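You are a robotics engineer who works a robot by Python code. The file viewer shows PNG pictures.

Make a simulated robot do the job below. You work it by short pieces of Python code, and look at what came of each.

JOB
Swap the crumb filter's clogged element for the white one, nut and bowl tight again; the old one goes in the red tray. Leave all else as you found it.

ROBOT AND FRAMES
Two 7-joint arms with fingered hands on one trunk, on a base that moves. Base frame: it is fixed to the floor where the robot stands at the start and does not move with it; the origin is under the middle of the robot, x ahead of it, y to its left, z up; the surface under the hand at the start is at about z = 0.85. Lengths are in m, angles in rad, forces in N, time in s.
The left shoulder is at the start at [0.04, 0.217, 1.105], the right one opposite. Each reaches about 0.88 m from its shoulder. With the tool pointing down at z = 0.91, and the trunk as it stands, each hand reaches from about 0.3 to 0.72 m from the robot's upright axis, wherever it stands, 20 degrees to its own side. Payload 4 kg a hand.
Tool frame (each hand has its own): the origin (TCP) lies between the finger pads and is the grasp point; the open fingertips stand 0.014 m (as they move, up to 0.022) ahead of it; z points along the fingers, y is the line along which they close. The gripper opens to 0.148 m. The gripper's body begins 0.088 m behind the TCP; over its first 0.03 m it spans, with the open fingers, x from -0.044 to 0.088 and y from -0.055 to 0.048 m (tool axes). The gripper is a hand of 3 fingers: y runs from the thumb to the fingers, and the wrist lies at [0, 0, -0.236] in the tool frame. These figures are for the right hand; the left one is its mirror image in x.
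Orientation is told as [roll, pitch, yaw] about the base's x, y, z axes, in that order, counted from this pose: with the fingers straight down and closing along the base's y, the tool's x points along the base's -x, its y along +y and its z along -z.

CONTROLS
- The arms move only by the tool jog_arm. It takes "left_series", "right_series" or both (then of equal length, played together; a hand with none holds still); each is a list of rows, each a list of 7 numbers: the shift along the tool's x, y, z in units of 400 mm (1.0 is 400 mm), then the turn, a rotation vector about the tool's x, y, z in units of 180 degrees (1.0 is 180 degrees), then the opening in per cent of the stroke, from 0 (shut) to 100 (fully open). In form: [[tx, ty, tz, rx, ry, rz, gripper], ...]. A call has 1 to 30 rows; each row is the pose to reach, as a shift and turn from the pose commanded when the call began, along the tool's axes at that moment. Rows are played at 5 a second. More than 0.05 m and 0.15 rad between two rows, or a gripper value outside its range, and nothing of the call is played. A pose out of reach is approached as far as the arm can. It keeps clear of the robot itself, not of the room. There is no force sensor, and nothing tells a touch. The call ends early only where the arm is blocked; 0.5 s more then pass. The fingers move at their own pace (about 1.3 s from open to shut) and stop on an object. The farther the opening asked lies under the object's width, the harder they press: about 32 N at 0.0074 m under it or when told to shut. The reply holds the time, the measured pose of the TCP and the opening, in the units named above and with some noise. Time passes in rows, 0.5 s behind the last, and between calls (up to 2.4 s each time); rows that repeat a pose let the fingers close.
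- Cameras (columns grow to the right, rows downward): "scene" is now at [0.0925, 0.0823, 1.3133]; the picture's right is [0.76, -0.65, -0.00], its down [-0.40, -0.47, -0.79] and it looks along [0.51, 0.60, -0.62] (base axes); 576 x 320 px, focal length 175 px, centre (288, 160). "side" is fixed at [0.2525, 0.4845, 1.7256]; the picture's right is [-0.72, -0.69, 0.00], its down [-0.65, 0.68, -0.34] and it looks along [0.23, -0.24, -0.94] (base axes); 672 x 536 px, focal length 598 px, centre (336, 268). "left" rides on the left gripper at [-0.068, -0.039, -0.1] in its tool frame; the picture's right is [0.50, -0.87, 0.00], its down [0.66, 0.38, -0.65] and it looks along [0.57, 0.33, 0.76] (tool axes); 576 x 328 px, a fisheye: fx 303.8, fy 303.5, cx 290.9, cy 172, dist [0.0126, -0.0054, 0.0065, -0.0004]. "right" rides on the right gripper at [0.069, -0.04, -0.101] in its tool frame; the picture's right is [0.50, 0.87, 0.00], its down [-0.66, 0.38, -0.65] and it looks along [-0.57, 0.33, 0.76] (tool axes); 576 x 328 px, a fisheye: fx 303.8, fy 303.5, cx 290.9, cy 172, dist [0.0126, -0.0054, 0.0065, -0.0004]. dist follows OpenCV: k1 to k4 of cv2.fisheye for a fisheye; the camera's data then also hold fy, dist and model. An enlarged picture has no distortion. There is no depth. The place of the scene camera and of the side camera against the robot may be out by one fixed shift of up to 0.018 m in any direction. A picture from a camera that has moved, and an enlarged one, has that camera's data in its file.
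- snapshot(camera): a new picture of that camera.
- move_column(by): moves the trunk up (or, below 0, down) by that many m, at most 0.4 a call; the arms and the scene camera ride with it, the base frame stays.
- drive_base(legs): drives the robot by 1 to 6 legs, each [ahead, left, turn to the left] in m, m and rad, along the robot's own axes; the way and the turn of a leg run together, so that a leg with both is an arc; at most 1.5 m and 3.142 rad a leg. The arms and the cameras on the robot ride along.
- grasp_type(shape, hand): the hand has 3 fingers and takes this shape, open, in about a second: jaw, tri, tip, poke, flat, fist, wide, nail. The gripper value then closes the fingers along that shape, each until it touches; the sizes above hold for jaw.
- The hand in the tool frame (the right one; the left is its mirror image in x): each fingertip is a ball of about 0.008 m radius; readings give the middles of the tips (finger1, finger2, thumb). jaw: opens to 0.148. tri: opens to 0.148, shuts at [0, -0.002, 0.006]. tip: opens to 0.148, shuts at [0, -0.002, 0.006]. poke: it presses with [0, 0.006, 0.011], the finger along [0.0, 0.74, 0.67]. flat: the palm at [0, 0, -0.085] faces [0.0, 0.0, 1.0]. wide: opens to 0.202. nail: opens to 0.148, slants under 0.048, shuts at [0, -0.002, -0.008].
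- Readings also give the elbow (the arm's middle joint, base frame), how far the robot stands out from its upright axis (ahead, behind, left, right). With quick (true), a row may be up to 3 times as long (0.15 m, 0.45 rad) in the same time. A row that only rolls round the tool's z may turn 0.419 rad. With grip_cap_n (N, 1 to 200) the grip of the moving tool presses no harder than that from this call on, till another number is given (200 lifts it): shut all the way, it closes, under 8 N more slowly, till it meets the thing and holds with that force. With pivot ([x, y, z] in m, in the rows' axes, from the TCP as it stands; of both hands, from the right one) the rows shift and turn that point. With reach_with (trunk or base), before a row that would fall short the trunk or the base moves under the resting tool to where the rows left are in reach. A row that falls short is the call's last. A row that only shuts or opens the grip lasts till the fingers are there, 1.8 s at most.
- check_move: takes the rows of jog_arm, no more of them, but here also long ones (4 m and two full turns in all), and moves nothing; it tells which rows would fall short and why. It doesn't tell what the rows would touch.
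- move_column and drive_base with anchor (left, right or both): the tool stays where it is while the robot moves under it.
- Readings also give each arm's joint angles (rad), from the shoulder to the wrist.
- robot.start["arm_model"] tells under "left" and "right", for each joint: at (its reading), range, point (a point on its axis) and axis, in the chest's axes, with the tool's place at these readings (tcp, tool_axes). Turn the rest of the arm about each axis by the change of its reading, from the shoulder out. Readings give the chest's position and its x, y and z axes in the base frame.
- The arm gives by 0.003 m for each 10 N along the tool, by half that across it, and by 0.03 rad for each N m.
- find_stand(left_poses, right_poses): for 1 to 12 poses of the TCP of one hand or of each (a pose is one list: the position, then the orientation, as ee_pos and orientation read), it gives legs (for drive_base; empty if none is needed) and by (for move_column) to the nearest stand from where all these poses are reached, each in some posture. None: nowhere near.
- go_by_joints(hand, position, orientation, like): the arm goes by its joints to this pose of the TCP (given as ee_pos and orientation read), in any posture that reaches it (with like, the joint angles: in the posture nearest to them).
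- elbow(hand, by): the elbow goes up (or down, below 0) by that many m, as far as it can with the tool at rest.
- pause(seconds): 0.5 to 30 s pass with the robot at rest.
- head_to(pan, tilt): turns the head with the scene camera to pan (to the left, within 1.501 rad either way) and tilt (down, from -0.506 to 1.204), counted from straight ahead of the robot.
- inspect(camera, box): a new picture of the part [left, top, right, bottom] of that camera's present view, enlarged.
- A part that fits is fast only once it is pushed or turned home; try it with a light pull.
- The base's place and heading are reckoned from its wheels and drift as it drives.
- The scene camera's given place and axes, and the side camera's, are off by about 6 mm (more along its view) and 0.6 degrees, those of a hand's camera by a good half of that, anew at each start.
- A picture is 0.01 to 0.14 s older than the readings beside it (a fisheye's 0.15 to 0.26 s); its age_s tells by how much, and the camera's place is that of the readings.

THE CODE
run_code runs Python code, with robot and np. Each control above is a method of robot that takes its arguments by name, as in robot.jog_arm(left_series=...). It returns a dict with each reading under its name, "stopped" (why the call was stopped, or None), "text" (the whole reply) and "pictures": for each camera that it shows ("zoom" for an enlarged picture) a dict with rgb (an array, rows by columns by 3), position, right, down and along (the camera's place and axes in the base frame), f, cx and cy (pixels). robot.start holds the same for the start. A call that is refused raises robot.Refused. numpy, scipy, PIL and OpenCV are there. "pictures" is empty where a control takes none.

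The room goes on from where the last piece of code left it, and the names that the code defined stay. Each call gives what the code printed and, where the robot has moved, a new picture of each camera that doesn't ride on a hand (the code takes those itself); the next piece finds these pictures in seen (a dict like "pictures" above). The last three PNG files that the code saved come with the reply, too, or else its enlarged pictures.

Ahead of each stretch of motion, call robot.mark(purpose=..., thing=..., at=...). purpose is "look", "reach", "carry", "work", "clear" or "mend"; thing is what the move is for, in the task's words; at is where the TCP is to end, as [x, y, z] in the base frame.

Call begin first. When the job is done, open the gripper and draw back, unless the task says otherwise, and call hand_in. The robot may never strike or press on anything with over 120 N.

Request:
begin()

```text
The code runs in /workdir/runs/start0.
time: 0.0
left_ee_pos: [0.3154, 0.3244, 1.1557]
left_orientation: [-0.001, 0.003, 0.0]
left_gripper_width: 0.1476
left_shape: jaw
left_fingertips: [[-0.0707, 0.0406, 0.0062], [0.0707, 0.0421, 0.0063], [0.0004, -0.0823, 0.0061]]
left_joint angles: [-0.009, 2.367, 0.445, 1.977, -1.295, 1.888, -1.583]
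left_elbow: [0.0677, 0.4636, 1.3726]
right_ee_pos: [0.3823, 0.0364, 1.0542]
right_orientation: [0.001, 0.003, 0.0]
right_gripper_width: 0.1479
right_shape: jaw
right_fingertips: [[0.0716, 0.0409, 0.0057], [-0.0709, 0.0411, 0.0063], [0.0, -0.0824, 0.0061]]
right_joint angles: [1.859, 0.126, -1.295, 1.763, -2.047, 2.274, 2.464]
right_elbow: [0.3892, -0.2333, 1.2173]
trunk travel left (down, up): [-0.275, 0.231]
robot x, y, heading: [-0.0031, 0.0033, 0.002]
stands out: [0.465, 0.276, 0.546, 0.293]
chest position: [0.004, 0.0008, 1.1044]
chest axes: [[1.0, 0.0, -0.0035], [0.0, 1.0, -0.0015], [0.0035, 0.0015, 1.0]]
head pan, tilt: [0.869, 0.661]
at 0 s; pictures: scene, side
```

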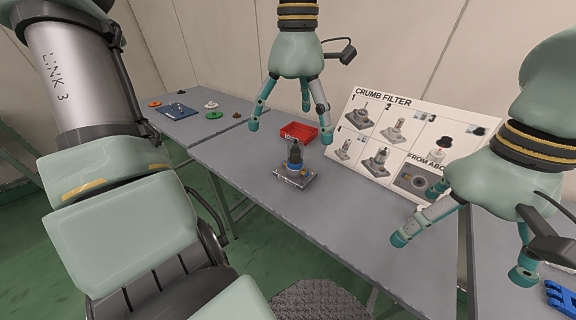

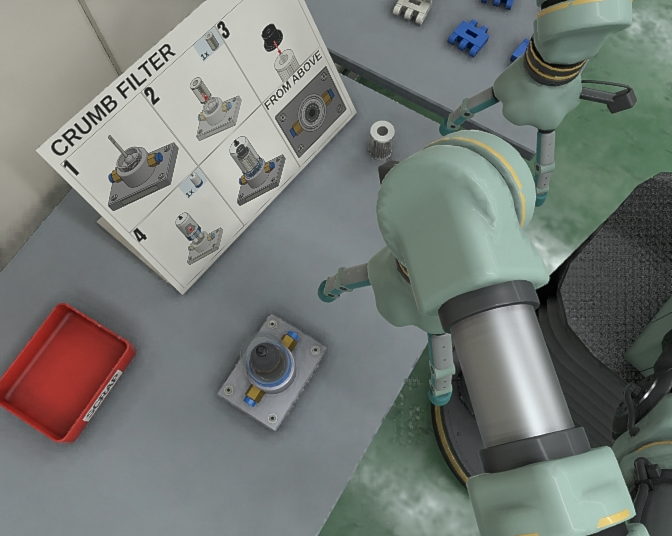

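```python
import numpy as np, cv2
from PIL import Image
print(robot.start.keys())
print(robot.start['arm_model'])
def save(p,name):
    Image.fromarray(np.asarray(p['rgb']).astype(np.uint8)).save(name)
r=robot.inspect(camera='side',box=[30,0,370,300]); save(r['pictures']['zoom'],'a.png'); print({k:v for k,v in r['pictures']['zoom'].items() if k!='rgb'}, r['pictures']['zoom']['rgb'].shape)
r=robot.inspect(camera='side',box=[210,305,335,440]); save(r['pictures']['zoom'],'b.png')
r=robot.inspect(camera='scene',box=[260,115,335,195]); save(r['pictures']['zoom'],'c.png')
```

```text
dict_keys(['stopped', 'text', 'time', 'left_ee_pos', 'left_orientation', 'left_gripper_width', 'left_shape', 'left_fingertips', 'left_joint angles', 'left_elbow', 'right_ee_pos', 'right_orientation', 'right_gripper_width', 'right_shape', 'right_fingertips', 'right_joint angles', 'right_elbow', 'trunk travel left (down, up)', 'robot x, y, heading', 'stands out', 'chest position', 'chest axes', 'head pan, tilt', 'pictures', 'arm_model'])
{'left': {'at': [-0.00925, 2.36632, 0.44488, 1.97728, -1.29556, 1.88914, -1.58232], 'range': [[-1.15192, 2.96706], [-0.40143, 2.56563], [-2.56563, 2.56563], [0.03491, 2.51327], [-2.86234, 2.86234], [-2.86234, 2.86234], [-3.00197, 3.00197]], 'point': [[0.0362, 0.1447, 0.0012], [0.0362, 0.2149, 0.0013], [0.0366, 0.2914, 0.0796], [0.0649, 0.4608, 0.2714], [0.1494, 0.4268, 0.2936], [0.306, 0.3212, 0.2915], [0.3064, 0.3213, 0.2365]], 'axis': [[0.0, -1.0, -0.0015], [1.0, 0.0, -0.0058], [-0.0041, -0.6989, -0.7152], [0.4266, 0.6457, -0.6333], [-0.8291, 0.559, 0.0114], [-0.0131, 0.865, 0.5015], [-0.006, -0.0017, 1.0]], 'slides': [False, False, False, False, False, False, False], 'tcp': [0.3074, 0.3216, 0.0558], 'tool_axes': [[-1.0, -0.0002, -0.006], [-0.0002, 1.0, 0.0017],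 [0.006, 0.0017, -1.0]]}, 'right': {'at': [1.8593, 0.12601, -1.29591, 1.76191, -2.04779, 2.27486, 2.4644], 'range': [[-1.15192, 2.96706], [-0.40143, 2.56563], [-2.56563, 2.56563], [0.03491, 2.51327], [-2.86234, 2.86234], [-2.86234, 2.86234], [-3.00197, 3.00197]], 'point': [[0.0362, -0.1481, 0.0007], [0.0362, -0.2183, 0.0006], [0.1403, -0.2321, 0.0319], [0.3843, -0.2356, 0.1137], [0.3998, -0.1485, 0.1449], [0.3727, 0.033, 0.1896], [0.373, 0.0332, 0.1346]], 'axis': [[0.0, -1.0, -0.0015], [0.2878, 0.0015, -0.9577], [0.9501, -0.1261, 0.2853], [-0.3097, -0.2707, 0.9115], [-0.1435, 0.9609, 0.2366], [-0.6718, 0.544, -0.5028], [0.0058, 0.0023, -1.0]], 'slides': [False, False, False, False, False, False, False], 'tcp': [0.3741, 0.0336, -0.0461], 'tool_axes': [[-1.0, 0.0004, -0.0058], [0.0004, 1.0, 0.0023], [0.0058, 0.0023, -1.0]]}}
{'position': array([0.2525, 0.4845, 1.7256]), 'right': array([-0.7221, -0.6918,  0.    ]), 'down': array([-0.6516,  0.6801, -0.3358]), 'along': array([ 0.2323, -0.2425, -0.9419]), 'f': 1067.8, 'cx': 579.0, 'cy': 478.8, 'age_s': 0.118} (536, 672, 3)
at 0 s; pictures: a.png, b.png, c.png
```

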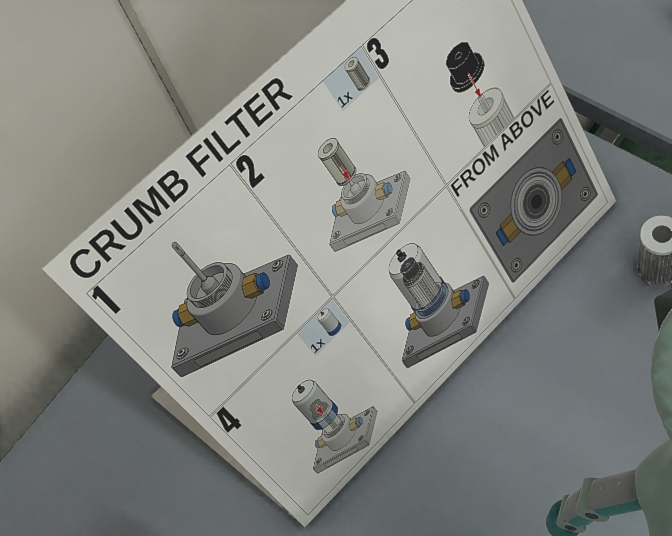

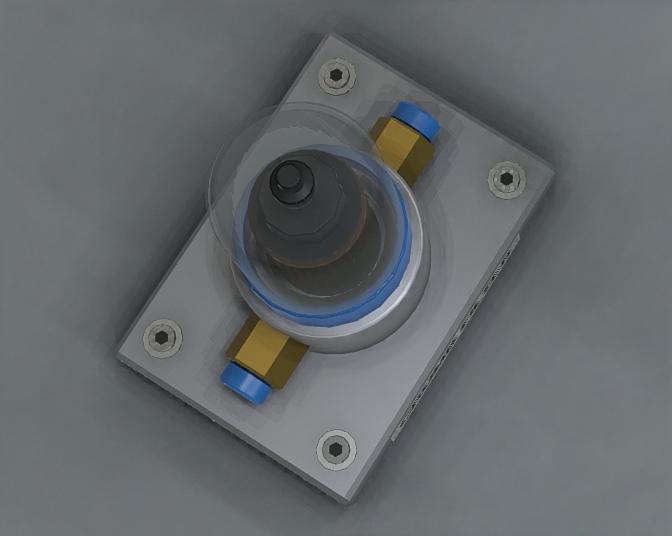

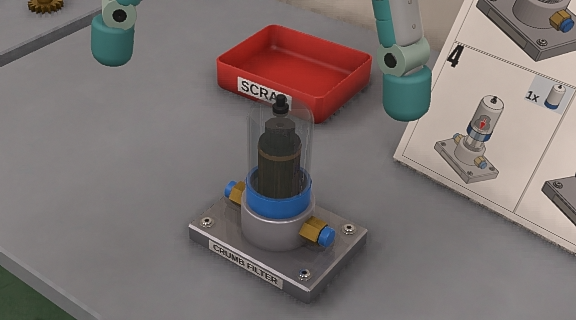

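```python
def zoom(cam,box,name=None):
    r=robot.inspect(camera=cam,box=box); p=r['pictures']['zoom']
    if name: save(p,name)
    return p
zs1=zoom('side',[90,110,200,220],'a.png')
zs2=zoom('side',[170,20,310,150],'b.png')
zs3=zoom('side',[160,125,300,275],'c.png')
```

```text
at 0 s; pictures: a.png, b.png, c.png
```

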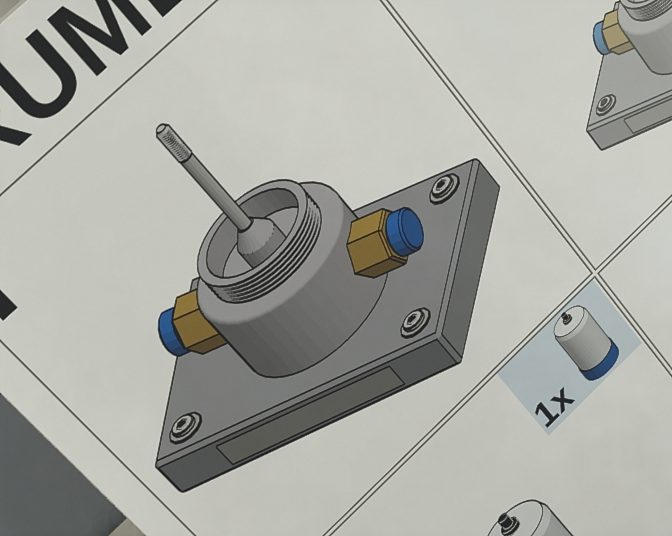

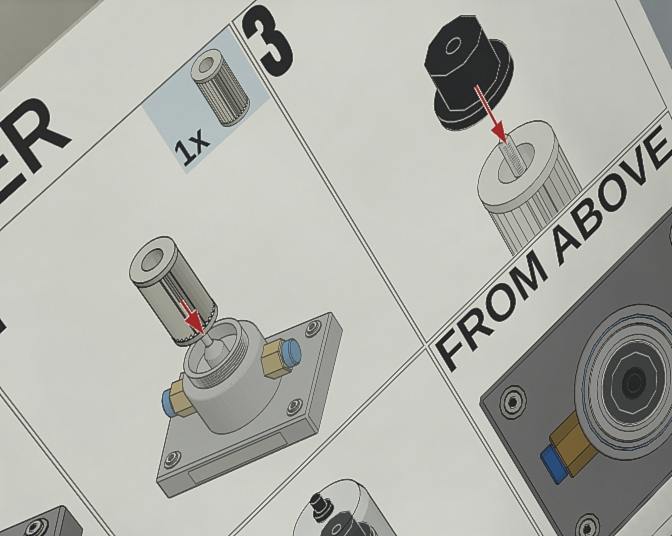

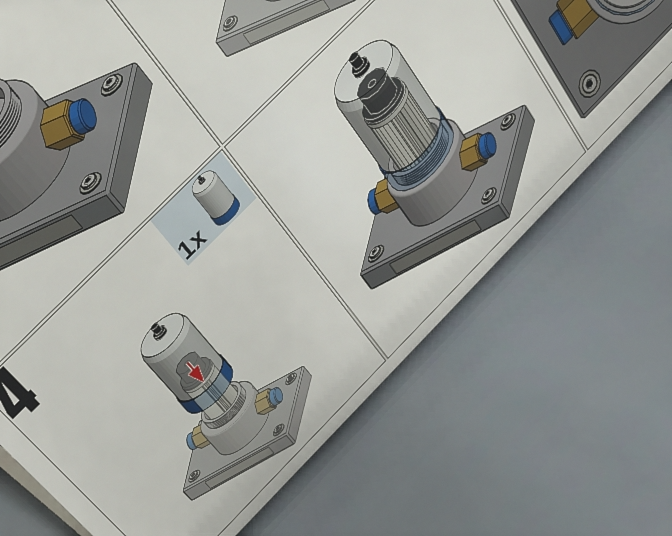

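```python
zc1=zoom('scene',[270,132,322,192],'a.png')
zc2=zoom('scene',[325,85,480,210],'b.png')
zs4=zoom('side',[340,100,425,180],'c.png')
for z in (zc1,zs4): print({k:v for k,v in z.items() if k!='rgb'})
```

```text
{'position': array([0.0925, 0.0823, 1.3133]), 'right': array([ 0.7635, -0.6458, -0.0017]), 'down': array([-0.3996, -0.4704, -0.7868]), 'along': array([ 0.5073,  0.6014, -0.6172]), 'f': 932.2, 'cx': 245.3, 'cy': 149.3, 'age_s': 0.102}
{'position': array([0.2525, 0.4845, 1.7256]), 'right': array([-0.7221, -0.6918,  0.    ]), 'down': array([-0.6516,  0.6801, -0.3358]), 'along': array([ 0.2323, -0.2425, -0.9419]), 'f': 4004.3, 'cx': 24.5, 'cy': 1125.6, 'age_s': 0.118}
at 0 s; pictures: a.png, b.png, c.png
```

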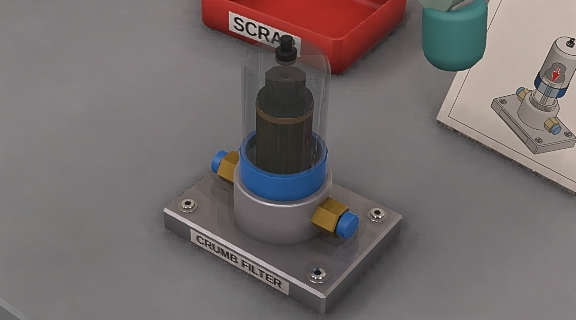

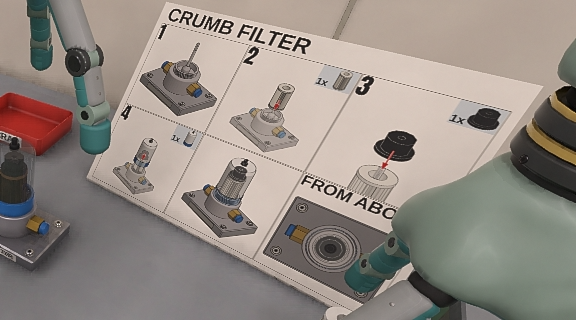

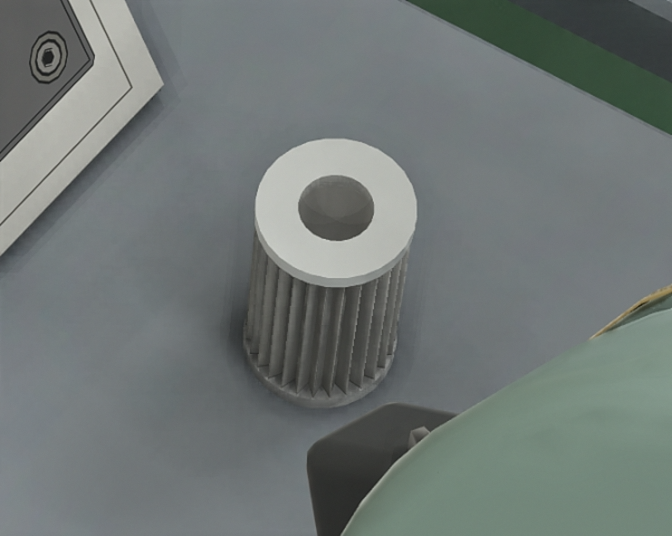

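```python
def snap(cam,name=None):
    r=robot.snapshot(camera=cam); p=r['pictures'][cam]
    if name: save(p,name)
    return p
pl=snap('left','a.png'); pr=snap('right','b.png')
print({k:v for k,v in pl.items() if k!='rgb'})
print({k:v for k,v in pr.items() if k!='rgb'})
print({k:v for k,v in robot.start['pictures']['scene'].items() if k!='rgb'})
```

```text
{'position': array([0.3817, 0.2858, 1.2554]), 'right': array([-0.5002, -0.8659,  0.0028]), 'down': array([-0.6546,  0.3803,  0.6533]), 'along': array([-0.5667,  0.3249, -0.7571]), 'f': 303.8, 'cx': 290.9, 'cy': 172.0, 'fy': 303.5, 'dist': array([ 0.0126, -0.0054,  0.0065, -0.0004]), 'model': 'fisheye', 'age_s': 0.174}
{'position': array([ 0.3133, -0.0031,  1.1564]), 'right': array([-4.995e-01,  8.663e-01,  4.000e-04]), 'down': array([0.6559, 0.3777, 0.6536]), 'along': array([ 0.5661,  0.3266, -0.7568]), 'f': 303.8, 'cx': 290.9, 'cy': 172.0, 'fy': 303.5, 'dist': array([ 0.0126, -0.0054,  0.0065, -0.0004]), 'model': 'fisheye', 'age_s': 0.221}
{'position': array([0.0925, 0.0823, 1.3133]), 'right': array([ 0.7635, -0.6458, -0.0017]), 'down': array([-0.3996, -0.4704, -0.7868]), 'along': array([ 0.5073,  0.6014, -0.6172]), 'f': 174.8, 'cx': 288.0, 'cy': 160.0, 'age_s': 0.102}
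at 0 s; pictures: a.png, b.png
```

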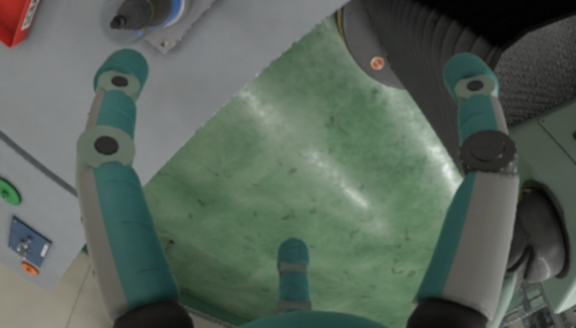

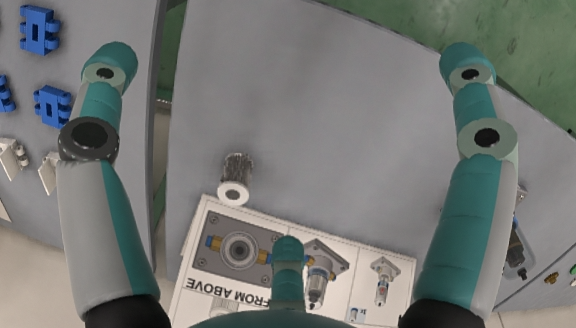

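```python
def ray(p,u,v):
    if p.get('model')=='fisheye':
        K=np.array([[p['f'],0,p['cx']],[0,p['fy'],p['cy']],[0,0,1.]])
        x,y=cv2.fisheye.undistortPoints(np.array([[[u,v]]],float),K,np.array(p['dist'],float))[0,0]
    else:
        x=(u-p['cx'])/p['f']; y=(v-p['cy'])/p.get('fy',p['f'])
    d=x*np.array(p['right'])+y*np.array(p['down'])+np.array(p['along'])
    return np.array(p['position'],float), d/np.linalg.norm(d)
def onz(p,u,v,z):
    o,d=ray(p,u,v); return o+d*(z-o[2])/d[2]
def tri(*obs):
    A=np.zeros((3,3));b=np.zeros(3); rs=[]
    for p,u,v in obs:
        o,d=ray(p,u,v); M=np.eye(3)-np.outer(d,d); A+=M;b+=M@o; rs.append((o,M))
    X=np.linalg.solve(A,b)
    return X,[round(float(np.linalg.norm(M@(X-o))),4) for o,M in rs]
def proj(p,X):
    X=np.atleast_2d(X)-np.array(p['position']); c=np.stack([X@np.array(p['right']),X@np.array(p['down']),X@np.array(p['along'])],1)
    if p.get('model')=='fisheye':
        r=np.hypot(c[:,0],c[:,1]); th=np.arctan2(r,c[:,2]); k=p['dist']
        td=th*(1+k[0]*th**2+k[1]*th**4+k[2]*th**6+k[3]*th**8); s=td/np.maximum(r,1e-9)
        return np.stack([p['f']*c[:,0]*s+p['cx'],p['fy']*c[:,1]*s+p['cy']],1)
    return np.stack([p['f']*c[:,0]/c[:,2]+p['cx'],p.get('fy',p['f'])*c[:,1]/c[:,2]+p['cy']],1)
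np.set_printoptions(precision=4,suppress=True)
zs5=zoom('side',[210,305,335,440])
print('screws')
for a,b in [((336,76),(377,213)),((506,179),(318,273)),((336,450),(188,205))]:
    print(tri((zs5,*a),(zc1,*b)))
print('top',tri((zs5,288,176),(zc1,287,40)))
zl1=zoom('left',[90,0,230,80],'a.png')
zr1=zoom('right',[190,135,290,220],'b.png')
zr2=zoom('right',[470,180,576,300],'c.png')
for z in (zl1,zr1,zr2): print({k:v for k,v in z.items() if k!='rgb'})
```

```text
screws
(array([0.4697, 0.3918, 0.88  ]), [0.0023, 0.0023])
(array([0.398 , 0.3761, 0.8808]), [0.0025, 0.0025])
(array([0.3751, 0.4846, 0.8787]), [0.0032, 0.0032])
top (array([0.4232, 0.4383, 1.016 ]), [0.0023, 0.0023])
{'position': array([0.3817, 0.2858, 1.2554]), 'right': array([-0.5002, -0.8659,  0.0028]), 'down': array([-0.6546,  0.3803,  0.6533]), 'along': array([-0.5667,  0.3249, -0.7571]), 'f': 849.3, 'cx': 753.8, 'cy': 745.4, 'age_s': 0.174}
{'position': array([ 0.3133, -0.0031,  1.1564]), 'right': array([-0.4995,  0.8663,  0.0004]), 'down': array([0.6559, 0.3777, 0.6536]), 'along': array([ 0.5661,  0.3266, -0.7568]), 'f': 1674.4, 'cx': 581.0, 'cy': 255.6, 'age_s': 0.221}
{'position': array([ 0.3133, -0.0031,  1.1564]), 'right': array([-0.4995,  0.8663,  0.0004]), 'down': array([0.6559, 0.3777, 0.6536]), 'along': array([ 0.5661,  0.3266, -0.7568]), 'f': 718.3, 'cx': -478.3, 'cy': 40.2, 'age_s': 0.221}
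at 0 s; pictures: a.png, b.png, c.png
```

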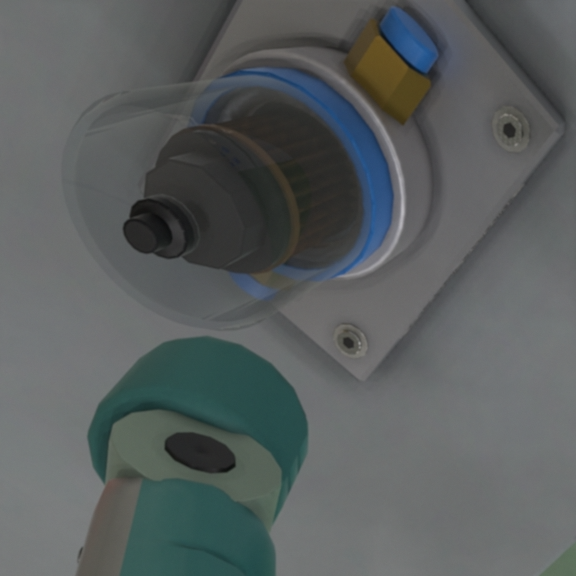

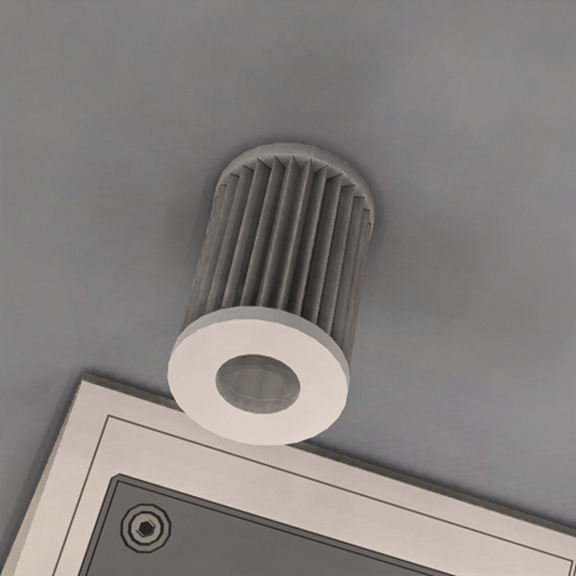

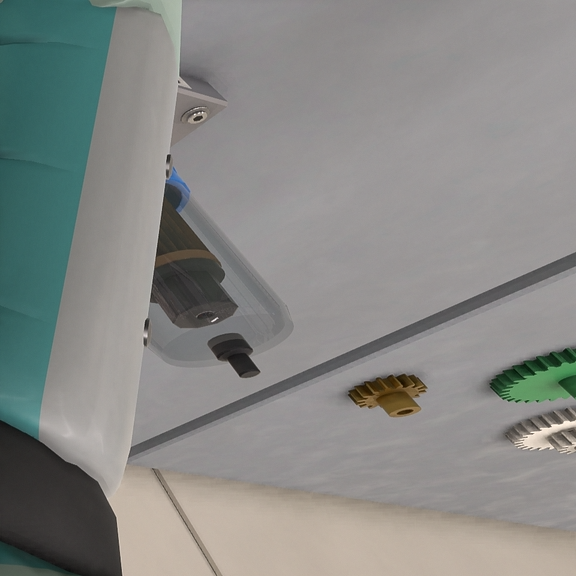

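```python
print('top L+R',tri((zl1,141,233),(zr2,250,374)))
print('top all',tri((zl1,141,233),(zr2,250,374),(zs5,288,176),(zc1,287,40)))
print('top L+side',tri((zl1,141,233),(zs5,288,176)))
print('top L+scene',tri((zl1,141,233),(zc1,287,40)))
print('screw C L+R',tri((zl1,350,341),(zr2,197,115)))
print('screw C all',tri((zl1,350,341),(zr2,197,115),(zs5,336,450),(zc1,188,205)))
print('screw B L+side+scene',tri((zl1,510,130),(zs5,506,179),(zc1,318,273)))
print('elem top',tri((zr1,258,383),(zs4,336,207)))
S=robot.start['pictures']['side']; C=robot.start['pictures']['scene']
for n,(u,v) in dict(t1=(63,303),t2=(135,348),t3=(68,443),t4=(0,397)).items(): print(n,onz(S,u,v,0.89))
for n,(u,v) in dict(b1=(183,293),b2=(356,113),b0=(98,220),e1=(318,536),e2=(428,345),e3=(330,62),e4=(440,120)).items(): print(n,onz(S,u,v,0.855))
print('board corner', tri((zc2,87,179),(S,183,293)), tri((zc2,166,3),(S,38,151)))
```

```text
top L+R (array([0.4253, 0.4364, 1.0126]), [0.0039, 0.0039])
top all (array([0.4249, 0.4381, 1.013 ]), [0.0034, 0.0048, 0.0031, 0.0028])
top L+side (array([0.4224, 0.4392, 1.0099]), [0.0004, 0.0004])
top L+scene (array([0.4202, 0.4321, 1.0208]), [0.0001, 0.0001])
screw C L+R (array([0.3784, 0.4835, 0.8734]), [0.0029, 0.0029])
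screw C all (array([0.3774, 0.4849, 0.8739]), [0.002, 0.0043, 0.0046, 0.0034])
screw B L+side+scene (array([0.3977, 0.3761, 0.8812]), [0.0005, 0.0022, 0.0027])
elem top (array([0.5572, 0.061 , 0.9149]), [0.0006, 0.0006])
t1 [0.7078 0.583  0.89  ]
t2 [0.581  0.5532 0.89  ]
t3 [0.5459 0.6988 0.89  ]
t4 [0.6624 0.726  0.89  ]
b1 [0.6076 0.4508 0.855 ]
b2 [0.6366 0.0343 0.855 ]
b0 [0.7969 0.4639 0.855 ]
e1 [0.2221 0.5509 0.855 ]
e2 [0.2854 0.2535 0.855 ]
e3 [ 0.7416 -0.0107  0.855 ]
e4 [ 0.5242 -0.0541  0.855 ]
board corner (array([0.6066, 0.4503, 0.86  ]), [0.0012, 0.0012]) (array([0.754 , 0.462 , 1.1171]), [0.0017, 0.0017])
at 0 s; pictures: none, as the robot has not moved
```

```python
def circ(c,r,n=72):
    t=np.linspace(0,2*np.pi,n); return np.array(c)+np.stack([r*np.cos(t),r*np.sin(t),0*t],1)
def overlay(p,curves,name,scale=2,pts=()):
    im=cv2.resize(np.asarray(p['rgb']).astype(np.uint8),None,fx=scale,fy=scale,interpolation=cv2.INTER_CUBIC).copy()
    cols=[(255,0,0),(0,255,0),(255,255,0),(0,255,255),(255,0,255),(255,128,0)]
    for i,c in enumerate(curves):
        uv=(proj(p,c)+0.5)*scale-0.5
        cv2.polylines(im,[np.round(uv*16).astype(np.int32)],False,cols[i%6],1,cv2.LINE_AA,4)
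    for X in pts:
        uv=((proj(p,X)[0]+0.5)*scale-0.5); cv2.drawMarker(im,(int(round(uv[0])),int(round(uv[1]))),(255,0,255),cv2.MARKER_CROSS,10,1)
    Image.fromarray(im).save(name)
def big(p,name,scale=2,gain=1.0):
    im=cv2.resize(np.asarray(p['rgb']).astype(np.uint8),None,fx=scale,fy=scale,interpolation=cv2.INTER_CUBIC)
    im=np.clip(im.astype(float)*gain,0,255).astype(np.uint8)
    Image.fromarray(im).save(name)
zc3=zoom('scene',[281,134,309,184]); print(zc3['rgb'].shape,zc3['f'])
big(zc3,'a.png',3,1.4)
zs6=zoom('side',[240,325,305,400]); print(zs6['f']); big(zs6,'b.png',1.5,1.3)
# element
for u,v in [(255,207),(417,215),(336,138),(336,278),(298,207),(374,207)]: 
    X=onz(zs4,u,v,0.9149); print(X, np.linalg.norm(X[:2]-onz(zs4,336,207,0.9149)[:2]))
for z in (0.85,0.855,0.86): print(z,onz(zs4,243,335,z),onz(zs4,397,345,z),onz(zs4,322,407,z))
```

```text
(320, 576, 3) 1118.7
4271.2
[0.5714 0.0736 0.9149] 0.018961512972189277
[0.5426 0.049  0.9149] 0.019013823341735608
[0.5704 0.0466 0.9149] 0.018806589842148006
[0.5449 0.0746 0.9149] 0.019090809131661474
[0.5641 0.0667 0.9149] 0.008895524604236942
[0.5513 0.0543 0.9149] 0.008895524604236937
0.85 [0.574 0.07  0.85 ] [0.5444 0.0455 0.85  ] [0.5461 0.0714 0.85  ]
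0.855 [0.5722 0.0723 0.855 ] [0.5427 0.048  0.855 ] [0.5444 0.0738 0.855 ]
0.86 [0.5704 0.0747 0.86  ] [0.541  0.0505 0.86  ] [0.5427 0.0761 0.86  ]
at 0 s; pictures: a.png, b.png
```

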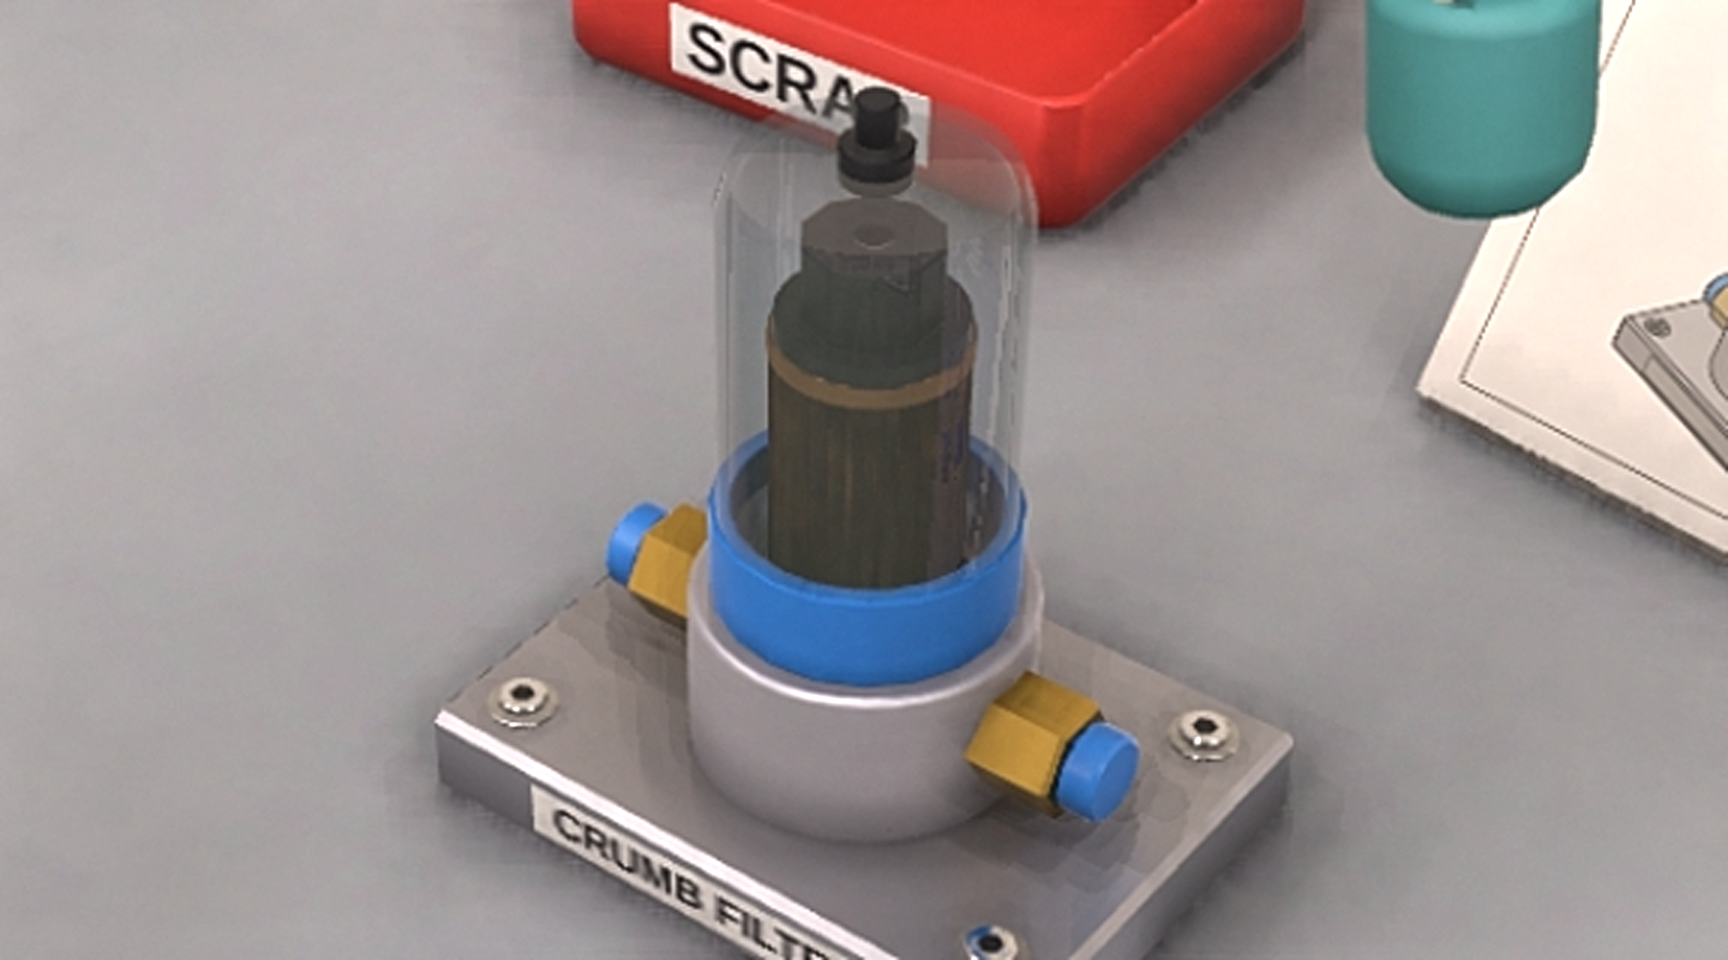

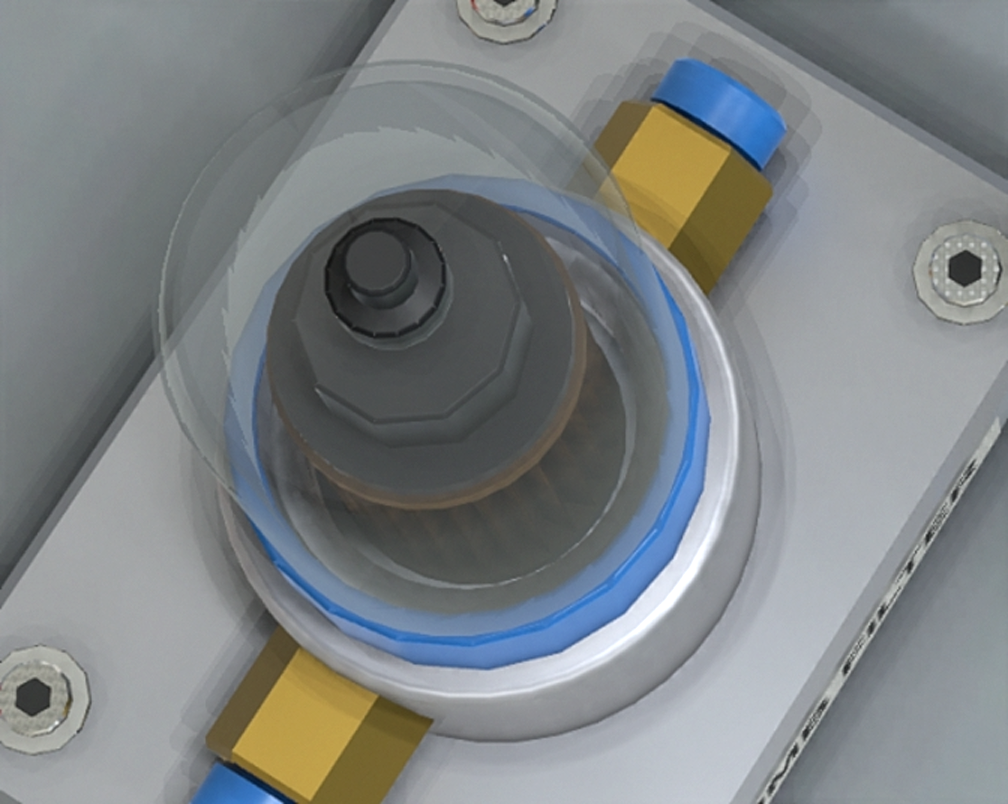

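```python
def axis_h(p,u,v,ax):
    o,d=ray(p,u,v); t=((np.array(ax)-o[:2])@d[:2])/(d[:2]@d[:2]); X=o+t*d
    n=np.array([-d[1],d[0]])/np.linalg.norm(d[:2])
    return round(X[2],4), round(float((X[:2]-ax)@n),4)
def front_h(p,u,v,ax,r):
    o,d=ray(p,u,v); t=((np.array(ax)-o[:2])@d[:2])/(d[:2]@d[:2])-r/np.linalg.norm(d[:2]); return round((o+t*d)[2],4)
ax=np.array([0.4245,0.4372])
for n,(u,v) in dict(knob=(878,97),knobfl=(877,147),nuttop=(874,233),nutL=(801,233),nutR=(947,233),flL=(767,320),flR=(975,320),colL=(708,503),colR=(1027,503),bowlL=(715,205),bowlR=(1038,205),housL=(688,600),housR=(1042,600)).items():
    print(n,axis_h(zc3,u/3,v/3,ax))
for n,(u,v,r) in dict(flbot=(870,390,.018),capbot=(870,408,.019),coltop=(866,592,.03),colbot=(865,686,.03),housbot=(862,842,.035)).items():
    print(n,front_h(zc3,u/3,v/3,ax,r))
print(robot.start['text'][:0])
```

```text
knob (np.float64(1.0184), -0.0001)
knobfl (np.float64(1.0085), -0.0002)
nuttop (np.float64(0.9911), -0.0001)
nutL (np.float64(0.9909), 0.0125)
nutR (np.float64(0.9917), -0.0127)
flL (np.float64(0.9726), 0.0183)
flR (np.float64(0.9738), -0.0183)
colL (np.float64(0.9319), 0.0289)
colR (np.float64(0.9341), -0.0296)
bowlL (np.float64(0.997), 0.0273)
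bowlR (np.float64(0.9987), -0.028)
housL (np.float64(0.9089), 0.0328)
housR (np.float64(0.9117), -0.0336)
flbot 0.9706
capbot 0.9674
coltop 0.9352
colbot 0.9132
housbot 0.8792
at 0 s; pictures: none, as the robot has not moved
```

```python
from scipy.spatial.transform import Rotation as Rot
R_DOWN=np.diag([-1.,1.,-1.])
def Rof(rpy): return Rot.from_euler('xyz',rpy).as_matrix()@R_DOWN
def rpy_of(R): return Rot.from_matrix(R@R_DOWN.T).as_euler('xyz')
def readn(n=10,hand='left'):
    rs=[robot.inspect(camera='scene',box=[0,0,100,100]) for _ in range(n)]
    return rs
rs=readn(8)
print(rs[0]['text'])
print(list(rs[0].keys()))
for k in ['left_ee_pos','left_orientation','left_gripper_width','left_fingertips','left_joint angles']:
    if k in rs[0]:
        a=np.array([r[k] for r in rs]); print(k,a.mean(0),a.std(0))
for nm,P in dict(filt=[0.424,0.438,0.96,0,0,0],white=[0.557,0.061,0.91,0,0,0],tray=[0.614,0.607,0.915,0,0,0],trayc=[0.624,0.64,0.915,0,0,0]).items():
    try:
        r=robot.find_stand(left_poses=[P]); print(nm,r['text'])
    except Exception as e: print(nm,e)
Image.new('RGB',(8,8)).save('a.png')
```

```text
3.20 times; it has an f, cx and cy of its own
['stopped', 'text', '3.20 times; it has an f, cx and cy of its own', 'pictures']
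filt legs: []
by: 0.0
white legs: [[0.0, 0.0, -0.262]]
by: 0.0
tray legs: [[0.15, 0.15, 0.0]]
by: -0.1
trayc legs: [[0.15, 0.225, 0.0]]
by: -0.1
at 0 s; pictures: scene, side, a.png
```

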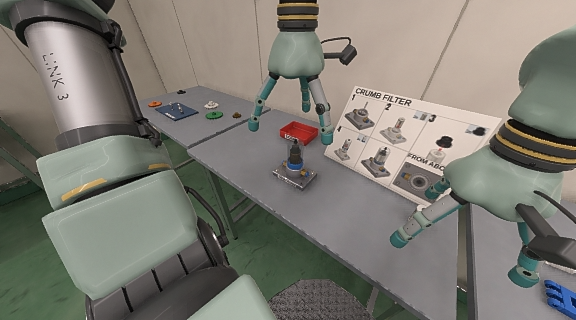

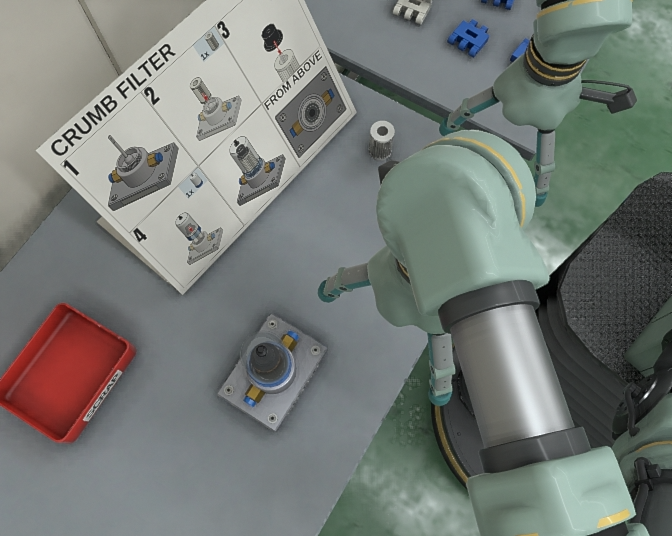

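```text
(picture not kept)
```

```python
r=robot.snapshot(camera='scene'); print(r['text']); print(r.keys())
cmd={'left':(np.array([0.3154,0.3244,1.1557]),Rof([0,0,0])),'right':(np.array([0.3823,0.0364,1.0542]),Rof([0,0,0]))}
def row(hand,p,R,g):
    p0,R0=cmd[hand]
    return list(R0.T@(np.array(p)-p0)/0.4)+list(Rot.from_matrix(R0.T@R).as_rotvec()/np.pi)+[g]
def chk(hand,poses):
    rows=[[float(x) for x in row(hand,P[:3],Rof(P[3:6]),60)] for P in poses]
    try: return robot.check_move(**{hand+'_series':rows})['text']
    except Exception as e: return str(e)
print(chk('left',[[0.424,0.438,1.06,0,0,-1.0],[0.424,0.438,0.96,0,0,-1.0]]))
print(chk('left',[[0.424,0.438,1.06,0,0,0],[0.557,0.2,1.0,0,0,0],[0.557,0.061,0.91,0,0,0]]))
print(chk('left',[[0.424,0.438,1.06,0,0,0],[0.614,0.607,0.95,0,0,0]]))
print(chk('right',[[0.557,0.061,1.0,0,0,0],[0.557,0.061,0.91,0,0,0],[0.424,0.438,1.06,0,0,0]]))
r=robot.find_stand(left_poses=[[0.424,0.438,0.96,0,0,0],[0.424,0.438,1.1,0,0,0],[0.62,0.62,0.915,0,0,0]],right_poses=[[0.557,0.061,0.91,0,0,0],[0.424,0.438,0.96,0,0,0],[0.424,0.438,1.06,0,0,0]]); print(r['text'])
r=robot.find_stand(left_poses=[[0.424,0.438,0.96,0,0,0],[0.424,0.438,1.1,0,0,0],[0.62,0.62,0.915,0,0,0],[0.557,0.061,0.91,0,0,0]]); print(r['text'])
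```

```text
taken
dict_keys(['stopped', 'text', 'taken', 'pictures'])
every row is in reach
left fingertips at the last pose, as now bent (base frame): [[0.496, 0.4, 0.956], [0.419, 0.519, 0.956], [0.354, 0.393, 0.956]]
left hand would fall short: row 2, 3 (row 2: joint 1, 2 at its end (1 is at the shoulder); short by 0.012 m and 0.0 rad; another posture of the arm reaches the last pose; with reach_with the robot looks for a place from which the rows are in reach)
left fingertips at the last pose, as now bent (base frame): [[0.627, 0.102, 0.906], [0.485, 0.102, 0.906], [0.556, -0.021, 0.906]]
left hand would fall short: row 2 (row 2: joint 1 at its end (1 is at the shoulder); short by 0.065 m and 0.0 rad; no clear posture reaches the last pose from here; it does with the base 0.071 m ahead and 0.071 to the left; it does with the tool turned by [0.367, -0.367, 0.0] rad about the base axes; with reach_with the robot looks for a place from which the rows are in reach)
left fingertips at the last pose, as now bent (base frame): [[0.684, 0.648, 0.946], [0.542, 0.648, 0.946], [0.613, 0.525, 0.946]]
right hand would fall short: row 3 (row 3: joint 2 at its end (1 is at the shoulder); short by 0.279 m and 0.0 rad; no clear posture reaches the last pose from here; it does with the base 0.0 m ahead and 0.3 to the left; with reach_with the robot looks for a place from which the rows are in reach)
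right fingertips at the last pose, as now bent (base frame): [[0.351, 0.478, 1.056], [0.493, 0.478, 1.056], [0.422, 0.355, 1.056]]
legs: [[0.075, 0.3, 0.0]]
by: -0.1
legs: [[0.075, 0.15, 0.0], [0.0, 0.0, -0.262]]
by: 0.0
at 0 s; pictures: scene, side
```

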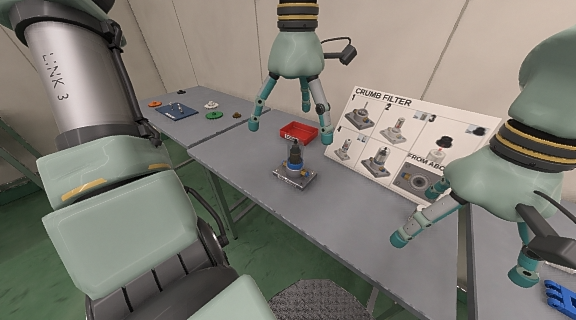

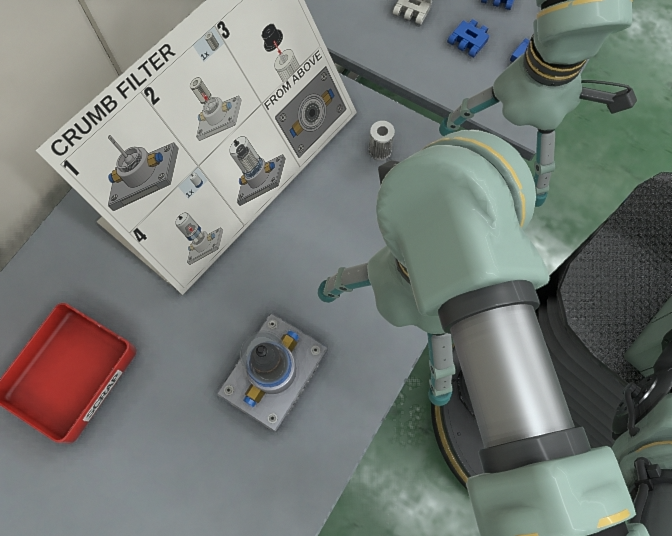

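```python
AM=robot.start['arm_model']
def rotm(a,t):
    a=np.asarray(a,float); a=a/np.linalg.norm(a); K=np.array([[0,-a[2],a[1]],[a[2],0,-a[0]],[-a[1],a[0],0]])
    return np.eye(3)+np.sin(t)*K+(1-np.cos(t))*K@K
def fk(hand,q):
    m=AM[hand]; R=np.eye(3); t=np.zeros(3); pts=[]; axs=[]
    for i in range(7):
        a=np.array(m['axis'][i]); p=np.array(m['point'][i])
        pts.append(R@p+t); axs.append(R@a)
        Ri=rotm(a,q[i]-m['at'][i]); t=R@(p-Ri@p)+t; R=R@Ri
    return R@np.array(m['tcp'])+t, R@np.array(m['tool_axes']).T, np.array(pts), np.array(axs)
from scipy.optimize import least_squares
def ik(hand,p,q0,zdir=(0,0,-1),w=0.01,marg=0.05):
    lo,hi=np.array(AM[hand]['range']).T
    def f(q):
        P,R,pts,_=fk(hand,np.r_[q,0]); return np.r_[(P-p),0.3*(R[:,2]-zdir),w*0.1*(q-q0[:6])]
    s=least_squares(f,np.clip(q0[:6],lo[:6]+marg+1e-3,hi[:6]-marg-1e-3),bounds=(lo[:6]+marg,hi[:6]-marg),max_nfev=60)
    q=np.r_[s.x,0]; return q,np.linalg.norm(s.fun[:6])
qL0=np.array(AM['left']['at']); qR0=np.array(AM['right']['at'])
def tochest(P,st):
    bx,by,h,col=st; return rotm([0,0,1],-h)@(np.array(P)-np.array([bx+0.008,by+0.002,1.102+col]))
TL=dict(bowlhi=[0.424,0.438,1.07],elem=[0.424,0.438,0.96],park=[0.36,0.62,0.90],tray=[0.62,0.63,0.915])
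TR=dict(white=[0.557,0.061,0.91],fhi=[0.424,0.438,1.06],f=[0.424,0.438,0.96])
qLB=np.array([1.859,0.5,1.295,1.763,-2.0,2.0,0])
for st in [(0.075,0.3,0,0),(0.075,0.3,0,0.1),(0.03,0.3,0,0.0),(0.03,0.26,0.1,0.05),(0.06,0.22,0.0,0.0)]:
    print(st)
    for n,P in TL.items():
        q,e=ik('left',tochest(P,st),qL0); print('  LA',n,q[:6].round(2),round(e,4),fk('left',q)[2][3].round(2))
    for n,P in TR.items():
        q,e=ik('right',tochest(P,st),qR0); print('  R ',n,q[:6].round(2),round(e,4),fk('right',q)[2][3].round(2))
```

```text
(0.075, 0.3, 0, 0)
  LA bowlhi [-0.8   2.52  1.33  2.12 -1.47  1.76] 0.0 [0.27 0.4  0.21]
  LA elem [-1.02  2.52  1.24  2.3  -1.67  1.54] 0.0 [0.31 0.41 0.16]
  LA park [-0.47  2.08  0.32  2.46 -1.74  1.3 ] 0.0149 [0.15 0.53 0.16]
  LA tray [-0.95  2.51  0.57  1.5  -1.32  1.29] 0.0 [0.3  0.42 0.16]
  R  white [ 1.58  0.81 -1.45  1.85 -2.24  2.1 ] 0.0 [ 0.31 -0.46  0.01]
  R  fhi [ 1.9  -0.16 -1.29  1.55 -2.05  2.25] 0.0 [ 0.37 -0.13  0.12]
  R  f [ 1.69 -0.15 -1.4   1.69 -2.15  2.12] 0.0 [ 0.39 -0.14  0.05]
(0.075, 0.3, 0, 0.1)
  LA bowlhi [-0.99  2.52  1.24  2.29 -1.64  1.55] 0.0 [0.3  0.41 0.17]
  LA elem [-1.1   2.52  0.97  2.37 -1.86  1.24] 0.0205 [0.32 0.41 0.13]
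  LA park [-0.85  2.14  0.27  2.46 -2.11  1.02] 0.0097 [0.21 0.52 0.12]
  LA tray [-1.1   2.52  0.51  1.53 -1.31  1.02] 0.0081 [0.32 0.42 0.12]
  R  white [ 1.38  0.81 -1.48  1.84 -2.32  1.9 ] 0.0 [ 0.3  -0.46 -0.05]
  R  fhi [ 1.69 -0.15 -1.4   1.69 -2.15  2.12] 0.0 [ 0.39 -0.14  0.05]
  R  f [ 1.51 -0.14 -1.54  1.73 -2.28  1.99] 0.0 [ 0.39 -0.14 -0.02]
(0.03, 0.3, 0, 0.0)
  LA bowlhi [-1.05  2.52  1.57  1.98 -1.75  2.05] 0.0028 [0.31 0.4  0.16]
  LA elem [-1.1   2.52  1.29  2.14 -1.74  1.65] 0.0011 [0.32 0.41 0.14]
  LA park [-0.58  2.14  0.41  2.38 -1.74  1.27] 0.0 [0.17 0.52 0.16]
  LA tray [-1.1   2.52  0.78  1.27 -1.46  1.47] 0.0039 [0.32 0.41 0.12]
  R  white [ 1.59  0.74 -1.46  1.65 -2.26  2.09] 0.0 [ 0.33 -0.44  0.01]
  R  fhi [ 1.9  -0.15 -1.34  1.4  -2.08  2.25] 0.0 [ 0.37 -0.13  0.12]
  R  f [ 1.7  -0.13 -1.42  1.54 -2.17  2.11] 0.0 [ 0.39 -0.14  0.05]
(0.03, 0.26, 0.1, 0.05)
  LA bowlhi [-1.1   2.52  1.47  2.01 -1.76  1.91] 0.0014 [0.32 0.4  0.14]
  LA elem [-1.1   2.52  1.11  2.14 -1.74  1.43] 0.013 [0.32 0.41 0.13]
  LA park [-0.79  2.18  0.44  2.26 -1.8   1.14] 0.0 [0.21 0.51 0.14]
  LA tray [-1.1   2.52  0.68  1.37 -1.37  1.21] 0.0465 [0.32 0.41 0.12]
  R  white [ 1.48  0.8  -1.46  1.76 -2.28  1.99] 0.0 [ 0.31 -0.46 -0.02]
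  R  fhi [ 1.8  -0.14 -1.39  1.42 -2.13  2.18] 0.0 [ 0.38 -0.14  0.09]
  R  f [ 1.6  -0.13 -1.48  1.52 -2.23  2.05] 0.0 [ 0.39 -0.14  0.02]
(0.06, 0.22, 0.0, 0.0)
  LA bowlhi [-0.4   2.5   0.71  2.1  -1.21  1.47] 0.0 [0.18 0.42 0.27]
  LA elem [-0.65  2.46  0.69  2.28 -1.45  1.21] 0.0 [0.23 0.43 0.22]
  LA park [-0.12  1.89  0.    2.34 -1.85  1.51] 0.0 [0.08 0.56 0.11]
  LA tray [-0.98  2.45  0.51  1.29 -1.29  1.37] 0.0 [0.29 0.44 0.14]
  R  white [ 1.58  0.61 -1.45  1.77 -2.24  2.09] 0.0 [ 0.35 -0.4   0.01]
  R  fhi [ 2.11 -0.35 -1.57  1.18 -1.66  1.93] 0.0032 [ 0.32 -0.06  0.17]
  R  f [ 1.84 -0.35 -1.56  1.33 -1.9   1.88] 0.0008 [ 0.36 -0.06  0.09]
at 0 s; pictures: none, as the robot has not moved
```

```python
TR=dict(white=[0.557,0.061,0.915],whitehi=[0.557,0.061,1.0],fhi=[0.424,0.438,1.08],f=[0.424,0.438,0.965],tray=[0.617,0.615,0.92],trayhi=[0.617,0.615,1.0],bowlpark=[0.385,0.593,0.91],nutpark=[0.43,0.26,0.878])
for st in [(0.0,0.337,0.73,0),(0.0,0.38,0.6,0),(0.0,0.38,0.73,0),(-0.01,0.42,0.5,0),(0.0,0.38,0.65,0.06)]:
    print(st,'edge dist',round(0.3318-(st[0]*.978+st[1]*.208),3))
    for n,P in TR.items():
        q,e=ik('right',tochest(P,st),qR0); el=rotm([0,0,1],st[2])@fk('right',q)[2][3]+np.array([st[0],st[1],1.102+st[3]])
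        print('  R %-9s'%n,q[:6].round(2),round(e,4),el.round(2))
for uv in [(30,170),(20,185),(226,240),(370,318),(100,130)]: print(uv,onz(C,*uv,0.0))
zoom('left',[330,0,576,328],'a.png'); zoom('scene',[150,150,480,320],'b.png'); zoom('side',[400,150,672,536],'c.png')
```

```text
(0.0, 0.337, 0.73, 0) edge dist 0.262
  R white     [ 1.69  1.89 -1.48  2.   -2.3   2.21] 0.0 [ 0.35 -0.12  1.09]
  R whitehi   [ 1.53  1.83 -1.08  1.93 -2.48  2.63] 0.0 [ 0.36 -0.11  1.12]
  R fhi       [ 1.94  0.77 -1.32  2.01 -2.02  2.44] 0.0 [0.52 0.2  1.21]
  R f         [ 1.67  0.82 -1.35  2.2  -2.12  2.22] 0.0 [0.54 0.19 1.14]
  R tray      [ 1.63  0.37 -1.51  0.92 -2.28  2.07] 0.0 [0.5  0.36 1.13]
  R trayhi    [ 1.78  0.32 -1.56  0.8  -2.27  2.21] 0.0 [0.49 0.37 1.18]
  R bowlpark  [ 1.58  0.4  -1.45  1.83 -2.23  2.08] 0.0 [0.51 0.35 1.11]
  R nutpark   [ 1.98  1.42 -1.97  2.46 -2.08  1.86] 0.0206 [ 0.47 -0.01  1.12]
(0.0, 0.38, 0.6, 0) edge dist 0.253
  R white     [ 1.68  1.76 -1.49  1.89 -2.3   2.18] 0.0 [ 0.33 -0.1   1.1 ]
  R whitehi   [ 1.6   1.69 -1.15  1.82 -2.61  2.7 ] 0.0 [ 0.35 -0.09  1.11]
  R fhi       [ 1.93  0.73 -1.3   2.01 -2.01  2.43] 0.0 [0.5  0.19 1.21]
  R f         [ 1.67  0.78 -1.34  2.2  -2.11  2.21] 0.0 [0.52 0.18 1.14]
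  R tray      [ 1.63  0.28 -1.5   0.92 -2.27  2.06] 0.0 [0.49 0.36 1.13]
  R trayhi    [ 1.78  0.24 -1.55  0.8  -2.26  2.21] 0.0 [0.48 0.37 1.18]
  R bowlpark  [ 1.58  0.34 -1.45  1.87 -2.23  2.08] 0.0 [0.5  0.34 1.11]
  R nutpark   [ 1.73  1.4  -1.7   2.46 -2.13  1.91] 0.0088 [ 0.43 -0.02  1.11]
(0.0, 0.38, 0.73, 0) edge dist 0.253
  R white     [ 1.68  1.96 -1.47  1.93 -2.33  2.22] 0.0 [ 0.32 -0.09  1.09]
  R whitehi   [ 1.49  1.91 -1.07  1.86 -2.47  2.58] 0.0 [ 0.34 -0.09  1.12]
  R fhi       [ 1.96  0.88 -1.29  2.11 -2.    2.47] 0.0 [0.52 0.2  1.21]
  R f         [ 1.68  0.94 -1.32  2.3  -2.08  2.22] 0.0 [0.53 0.19 1.14]
  R tray      [ 1.62  0.51 -1.5   1.14 -2.27  2.08] 0.0 [0.52 0.35 1.12]
  R trayhi    [ 1.78  0.47 -1.54  1.05 -2.26  2.22] 0.0 [0.51 0.36 1.18]
  R bowlpark  [ 1.57  0.5  -1.44  1.99 -2.22  2.1 ] 0.0 [0.52 0.35 1.11]
  R nutpark   [ 1.96  1.6  -1.91  2.46 -2.13  1.98] 0.0257 [ 0.43 -0.02  1.1 ]
(-0.01, 0.42, 0.5, 0) edge dist 0.254
  R white     [ 1.66  1.64 -1.5   1.74 -2.3   2.15] 0.0 [ 0.31 -0.07  1.1 ]
  R whitehi   [ 1.81  1.57 -1.37  1.67 -2.67  2.7 ] 0.0 [ 0.33 -0.06  1.12]
  R fhi       [ 1.94  0.73 -1.32  1.99 -2.02  2.43] 0.0 [0.47 0.18 1.21]
  R f         [ 1.67  0.78 -1.35  2.18 -2.12  2.21] 0.0 [0.48 0.17 1.14]
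  R tray      [ 1.63  0.23 -1.5   0.88 -2.27  2.06] 0.0 [0.47 0.37 1.13]
  R trayhi    [ 1.78  0.18 -1.54  0.75 -2.25  2.2 ] 0.0 [0.46 0.39 1.18]
  R bowlpark  [ 1.58  0.34 -1.45  1.9  -2.23  2.09] 0.0 [0.48 0.33 1.11]
  R nutpark   [ 1.54  1.39 -1.49  2.42 -2.18  1.97] 0.0 [ 0.38 -0.02  1.1 ]
(0.0, 0.38, 0.65, 0.06) edge dist 0.253
  R white     [ 1.66  1.85 -1.67  1.92 -2.22  1.91] 0.0 [ 0.32 -0.1   1.15]
  R whitehi   [ 1.67  1.82 -1.39  1.9  -2.36  2.32] 0.0 [ 0.33 -0.1   1.16]
  R fhi       [ 1.8   0.82 -1.3   2.17 -2.04  2.33] 0.0 [0.52 0.19 1.23]
  R f         [ 1.55  0.86 -1.4   2.29 -2.19  2.1 ] 0.0 [0.52 0.18 1.16]
  R tray      [ 1.52  0.38 -1.48  1.03 -2.29  1.96] 0.0 [0.5  0.35 1.15]
  R trayhi    [ 1.66  0.37 -1.51  1.   -2.27  2.1 ] 0.0 [0.5  0.36 1.2 ]
  R bowlpark  [ 1.47  0.41 -1.5   1.93 -2.3   2.  ] 0.0 [0.51 0.34 1.13]
  R nutpark   [ 1.67  1.46 -1.9   2.46 -2.24  1.7 ] 0.0123 [ 0.43 -0.02  1.16]
(30, 170) [-1.1865  3.1235  0.    ]
(20, 185) [-1.2087  2.8353  0.    ]
(226, 240) [0.1646 0.9095 0.    ]
(370, 318) [ 0.5907 -0.0429  0.    ]
(100, 130) [-0.5781  3.8464  0.    ]
at 0 s; pictures: a.png, b.png, c.png
```

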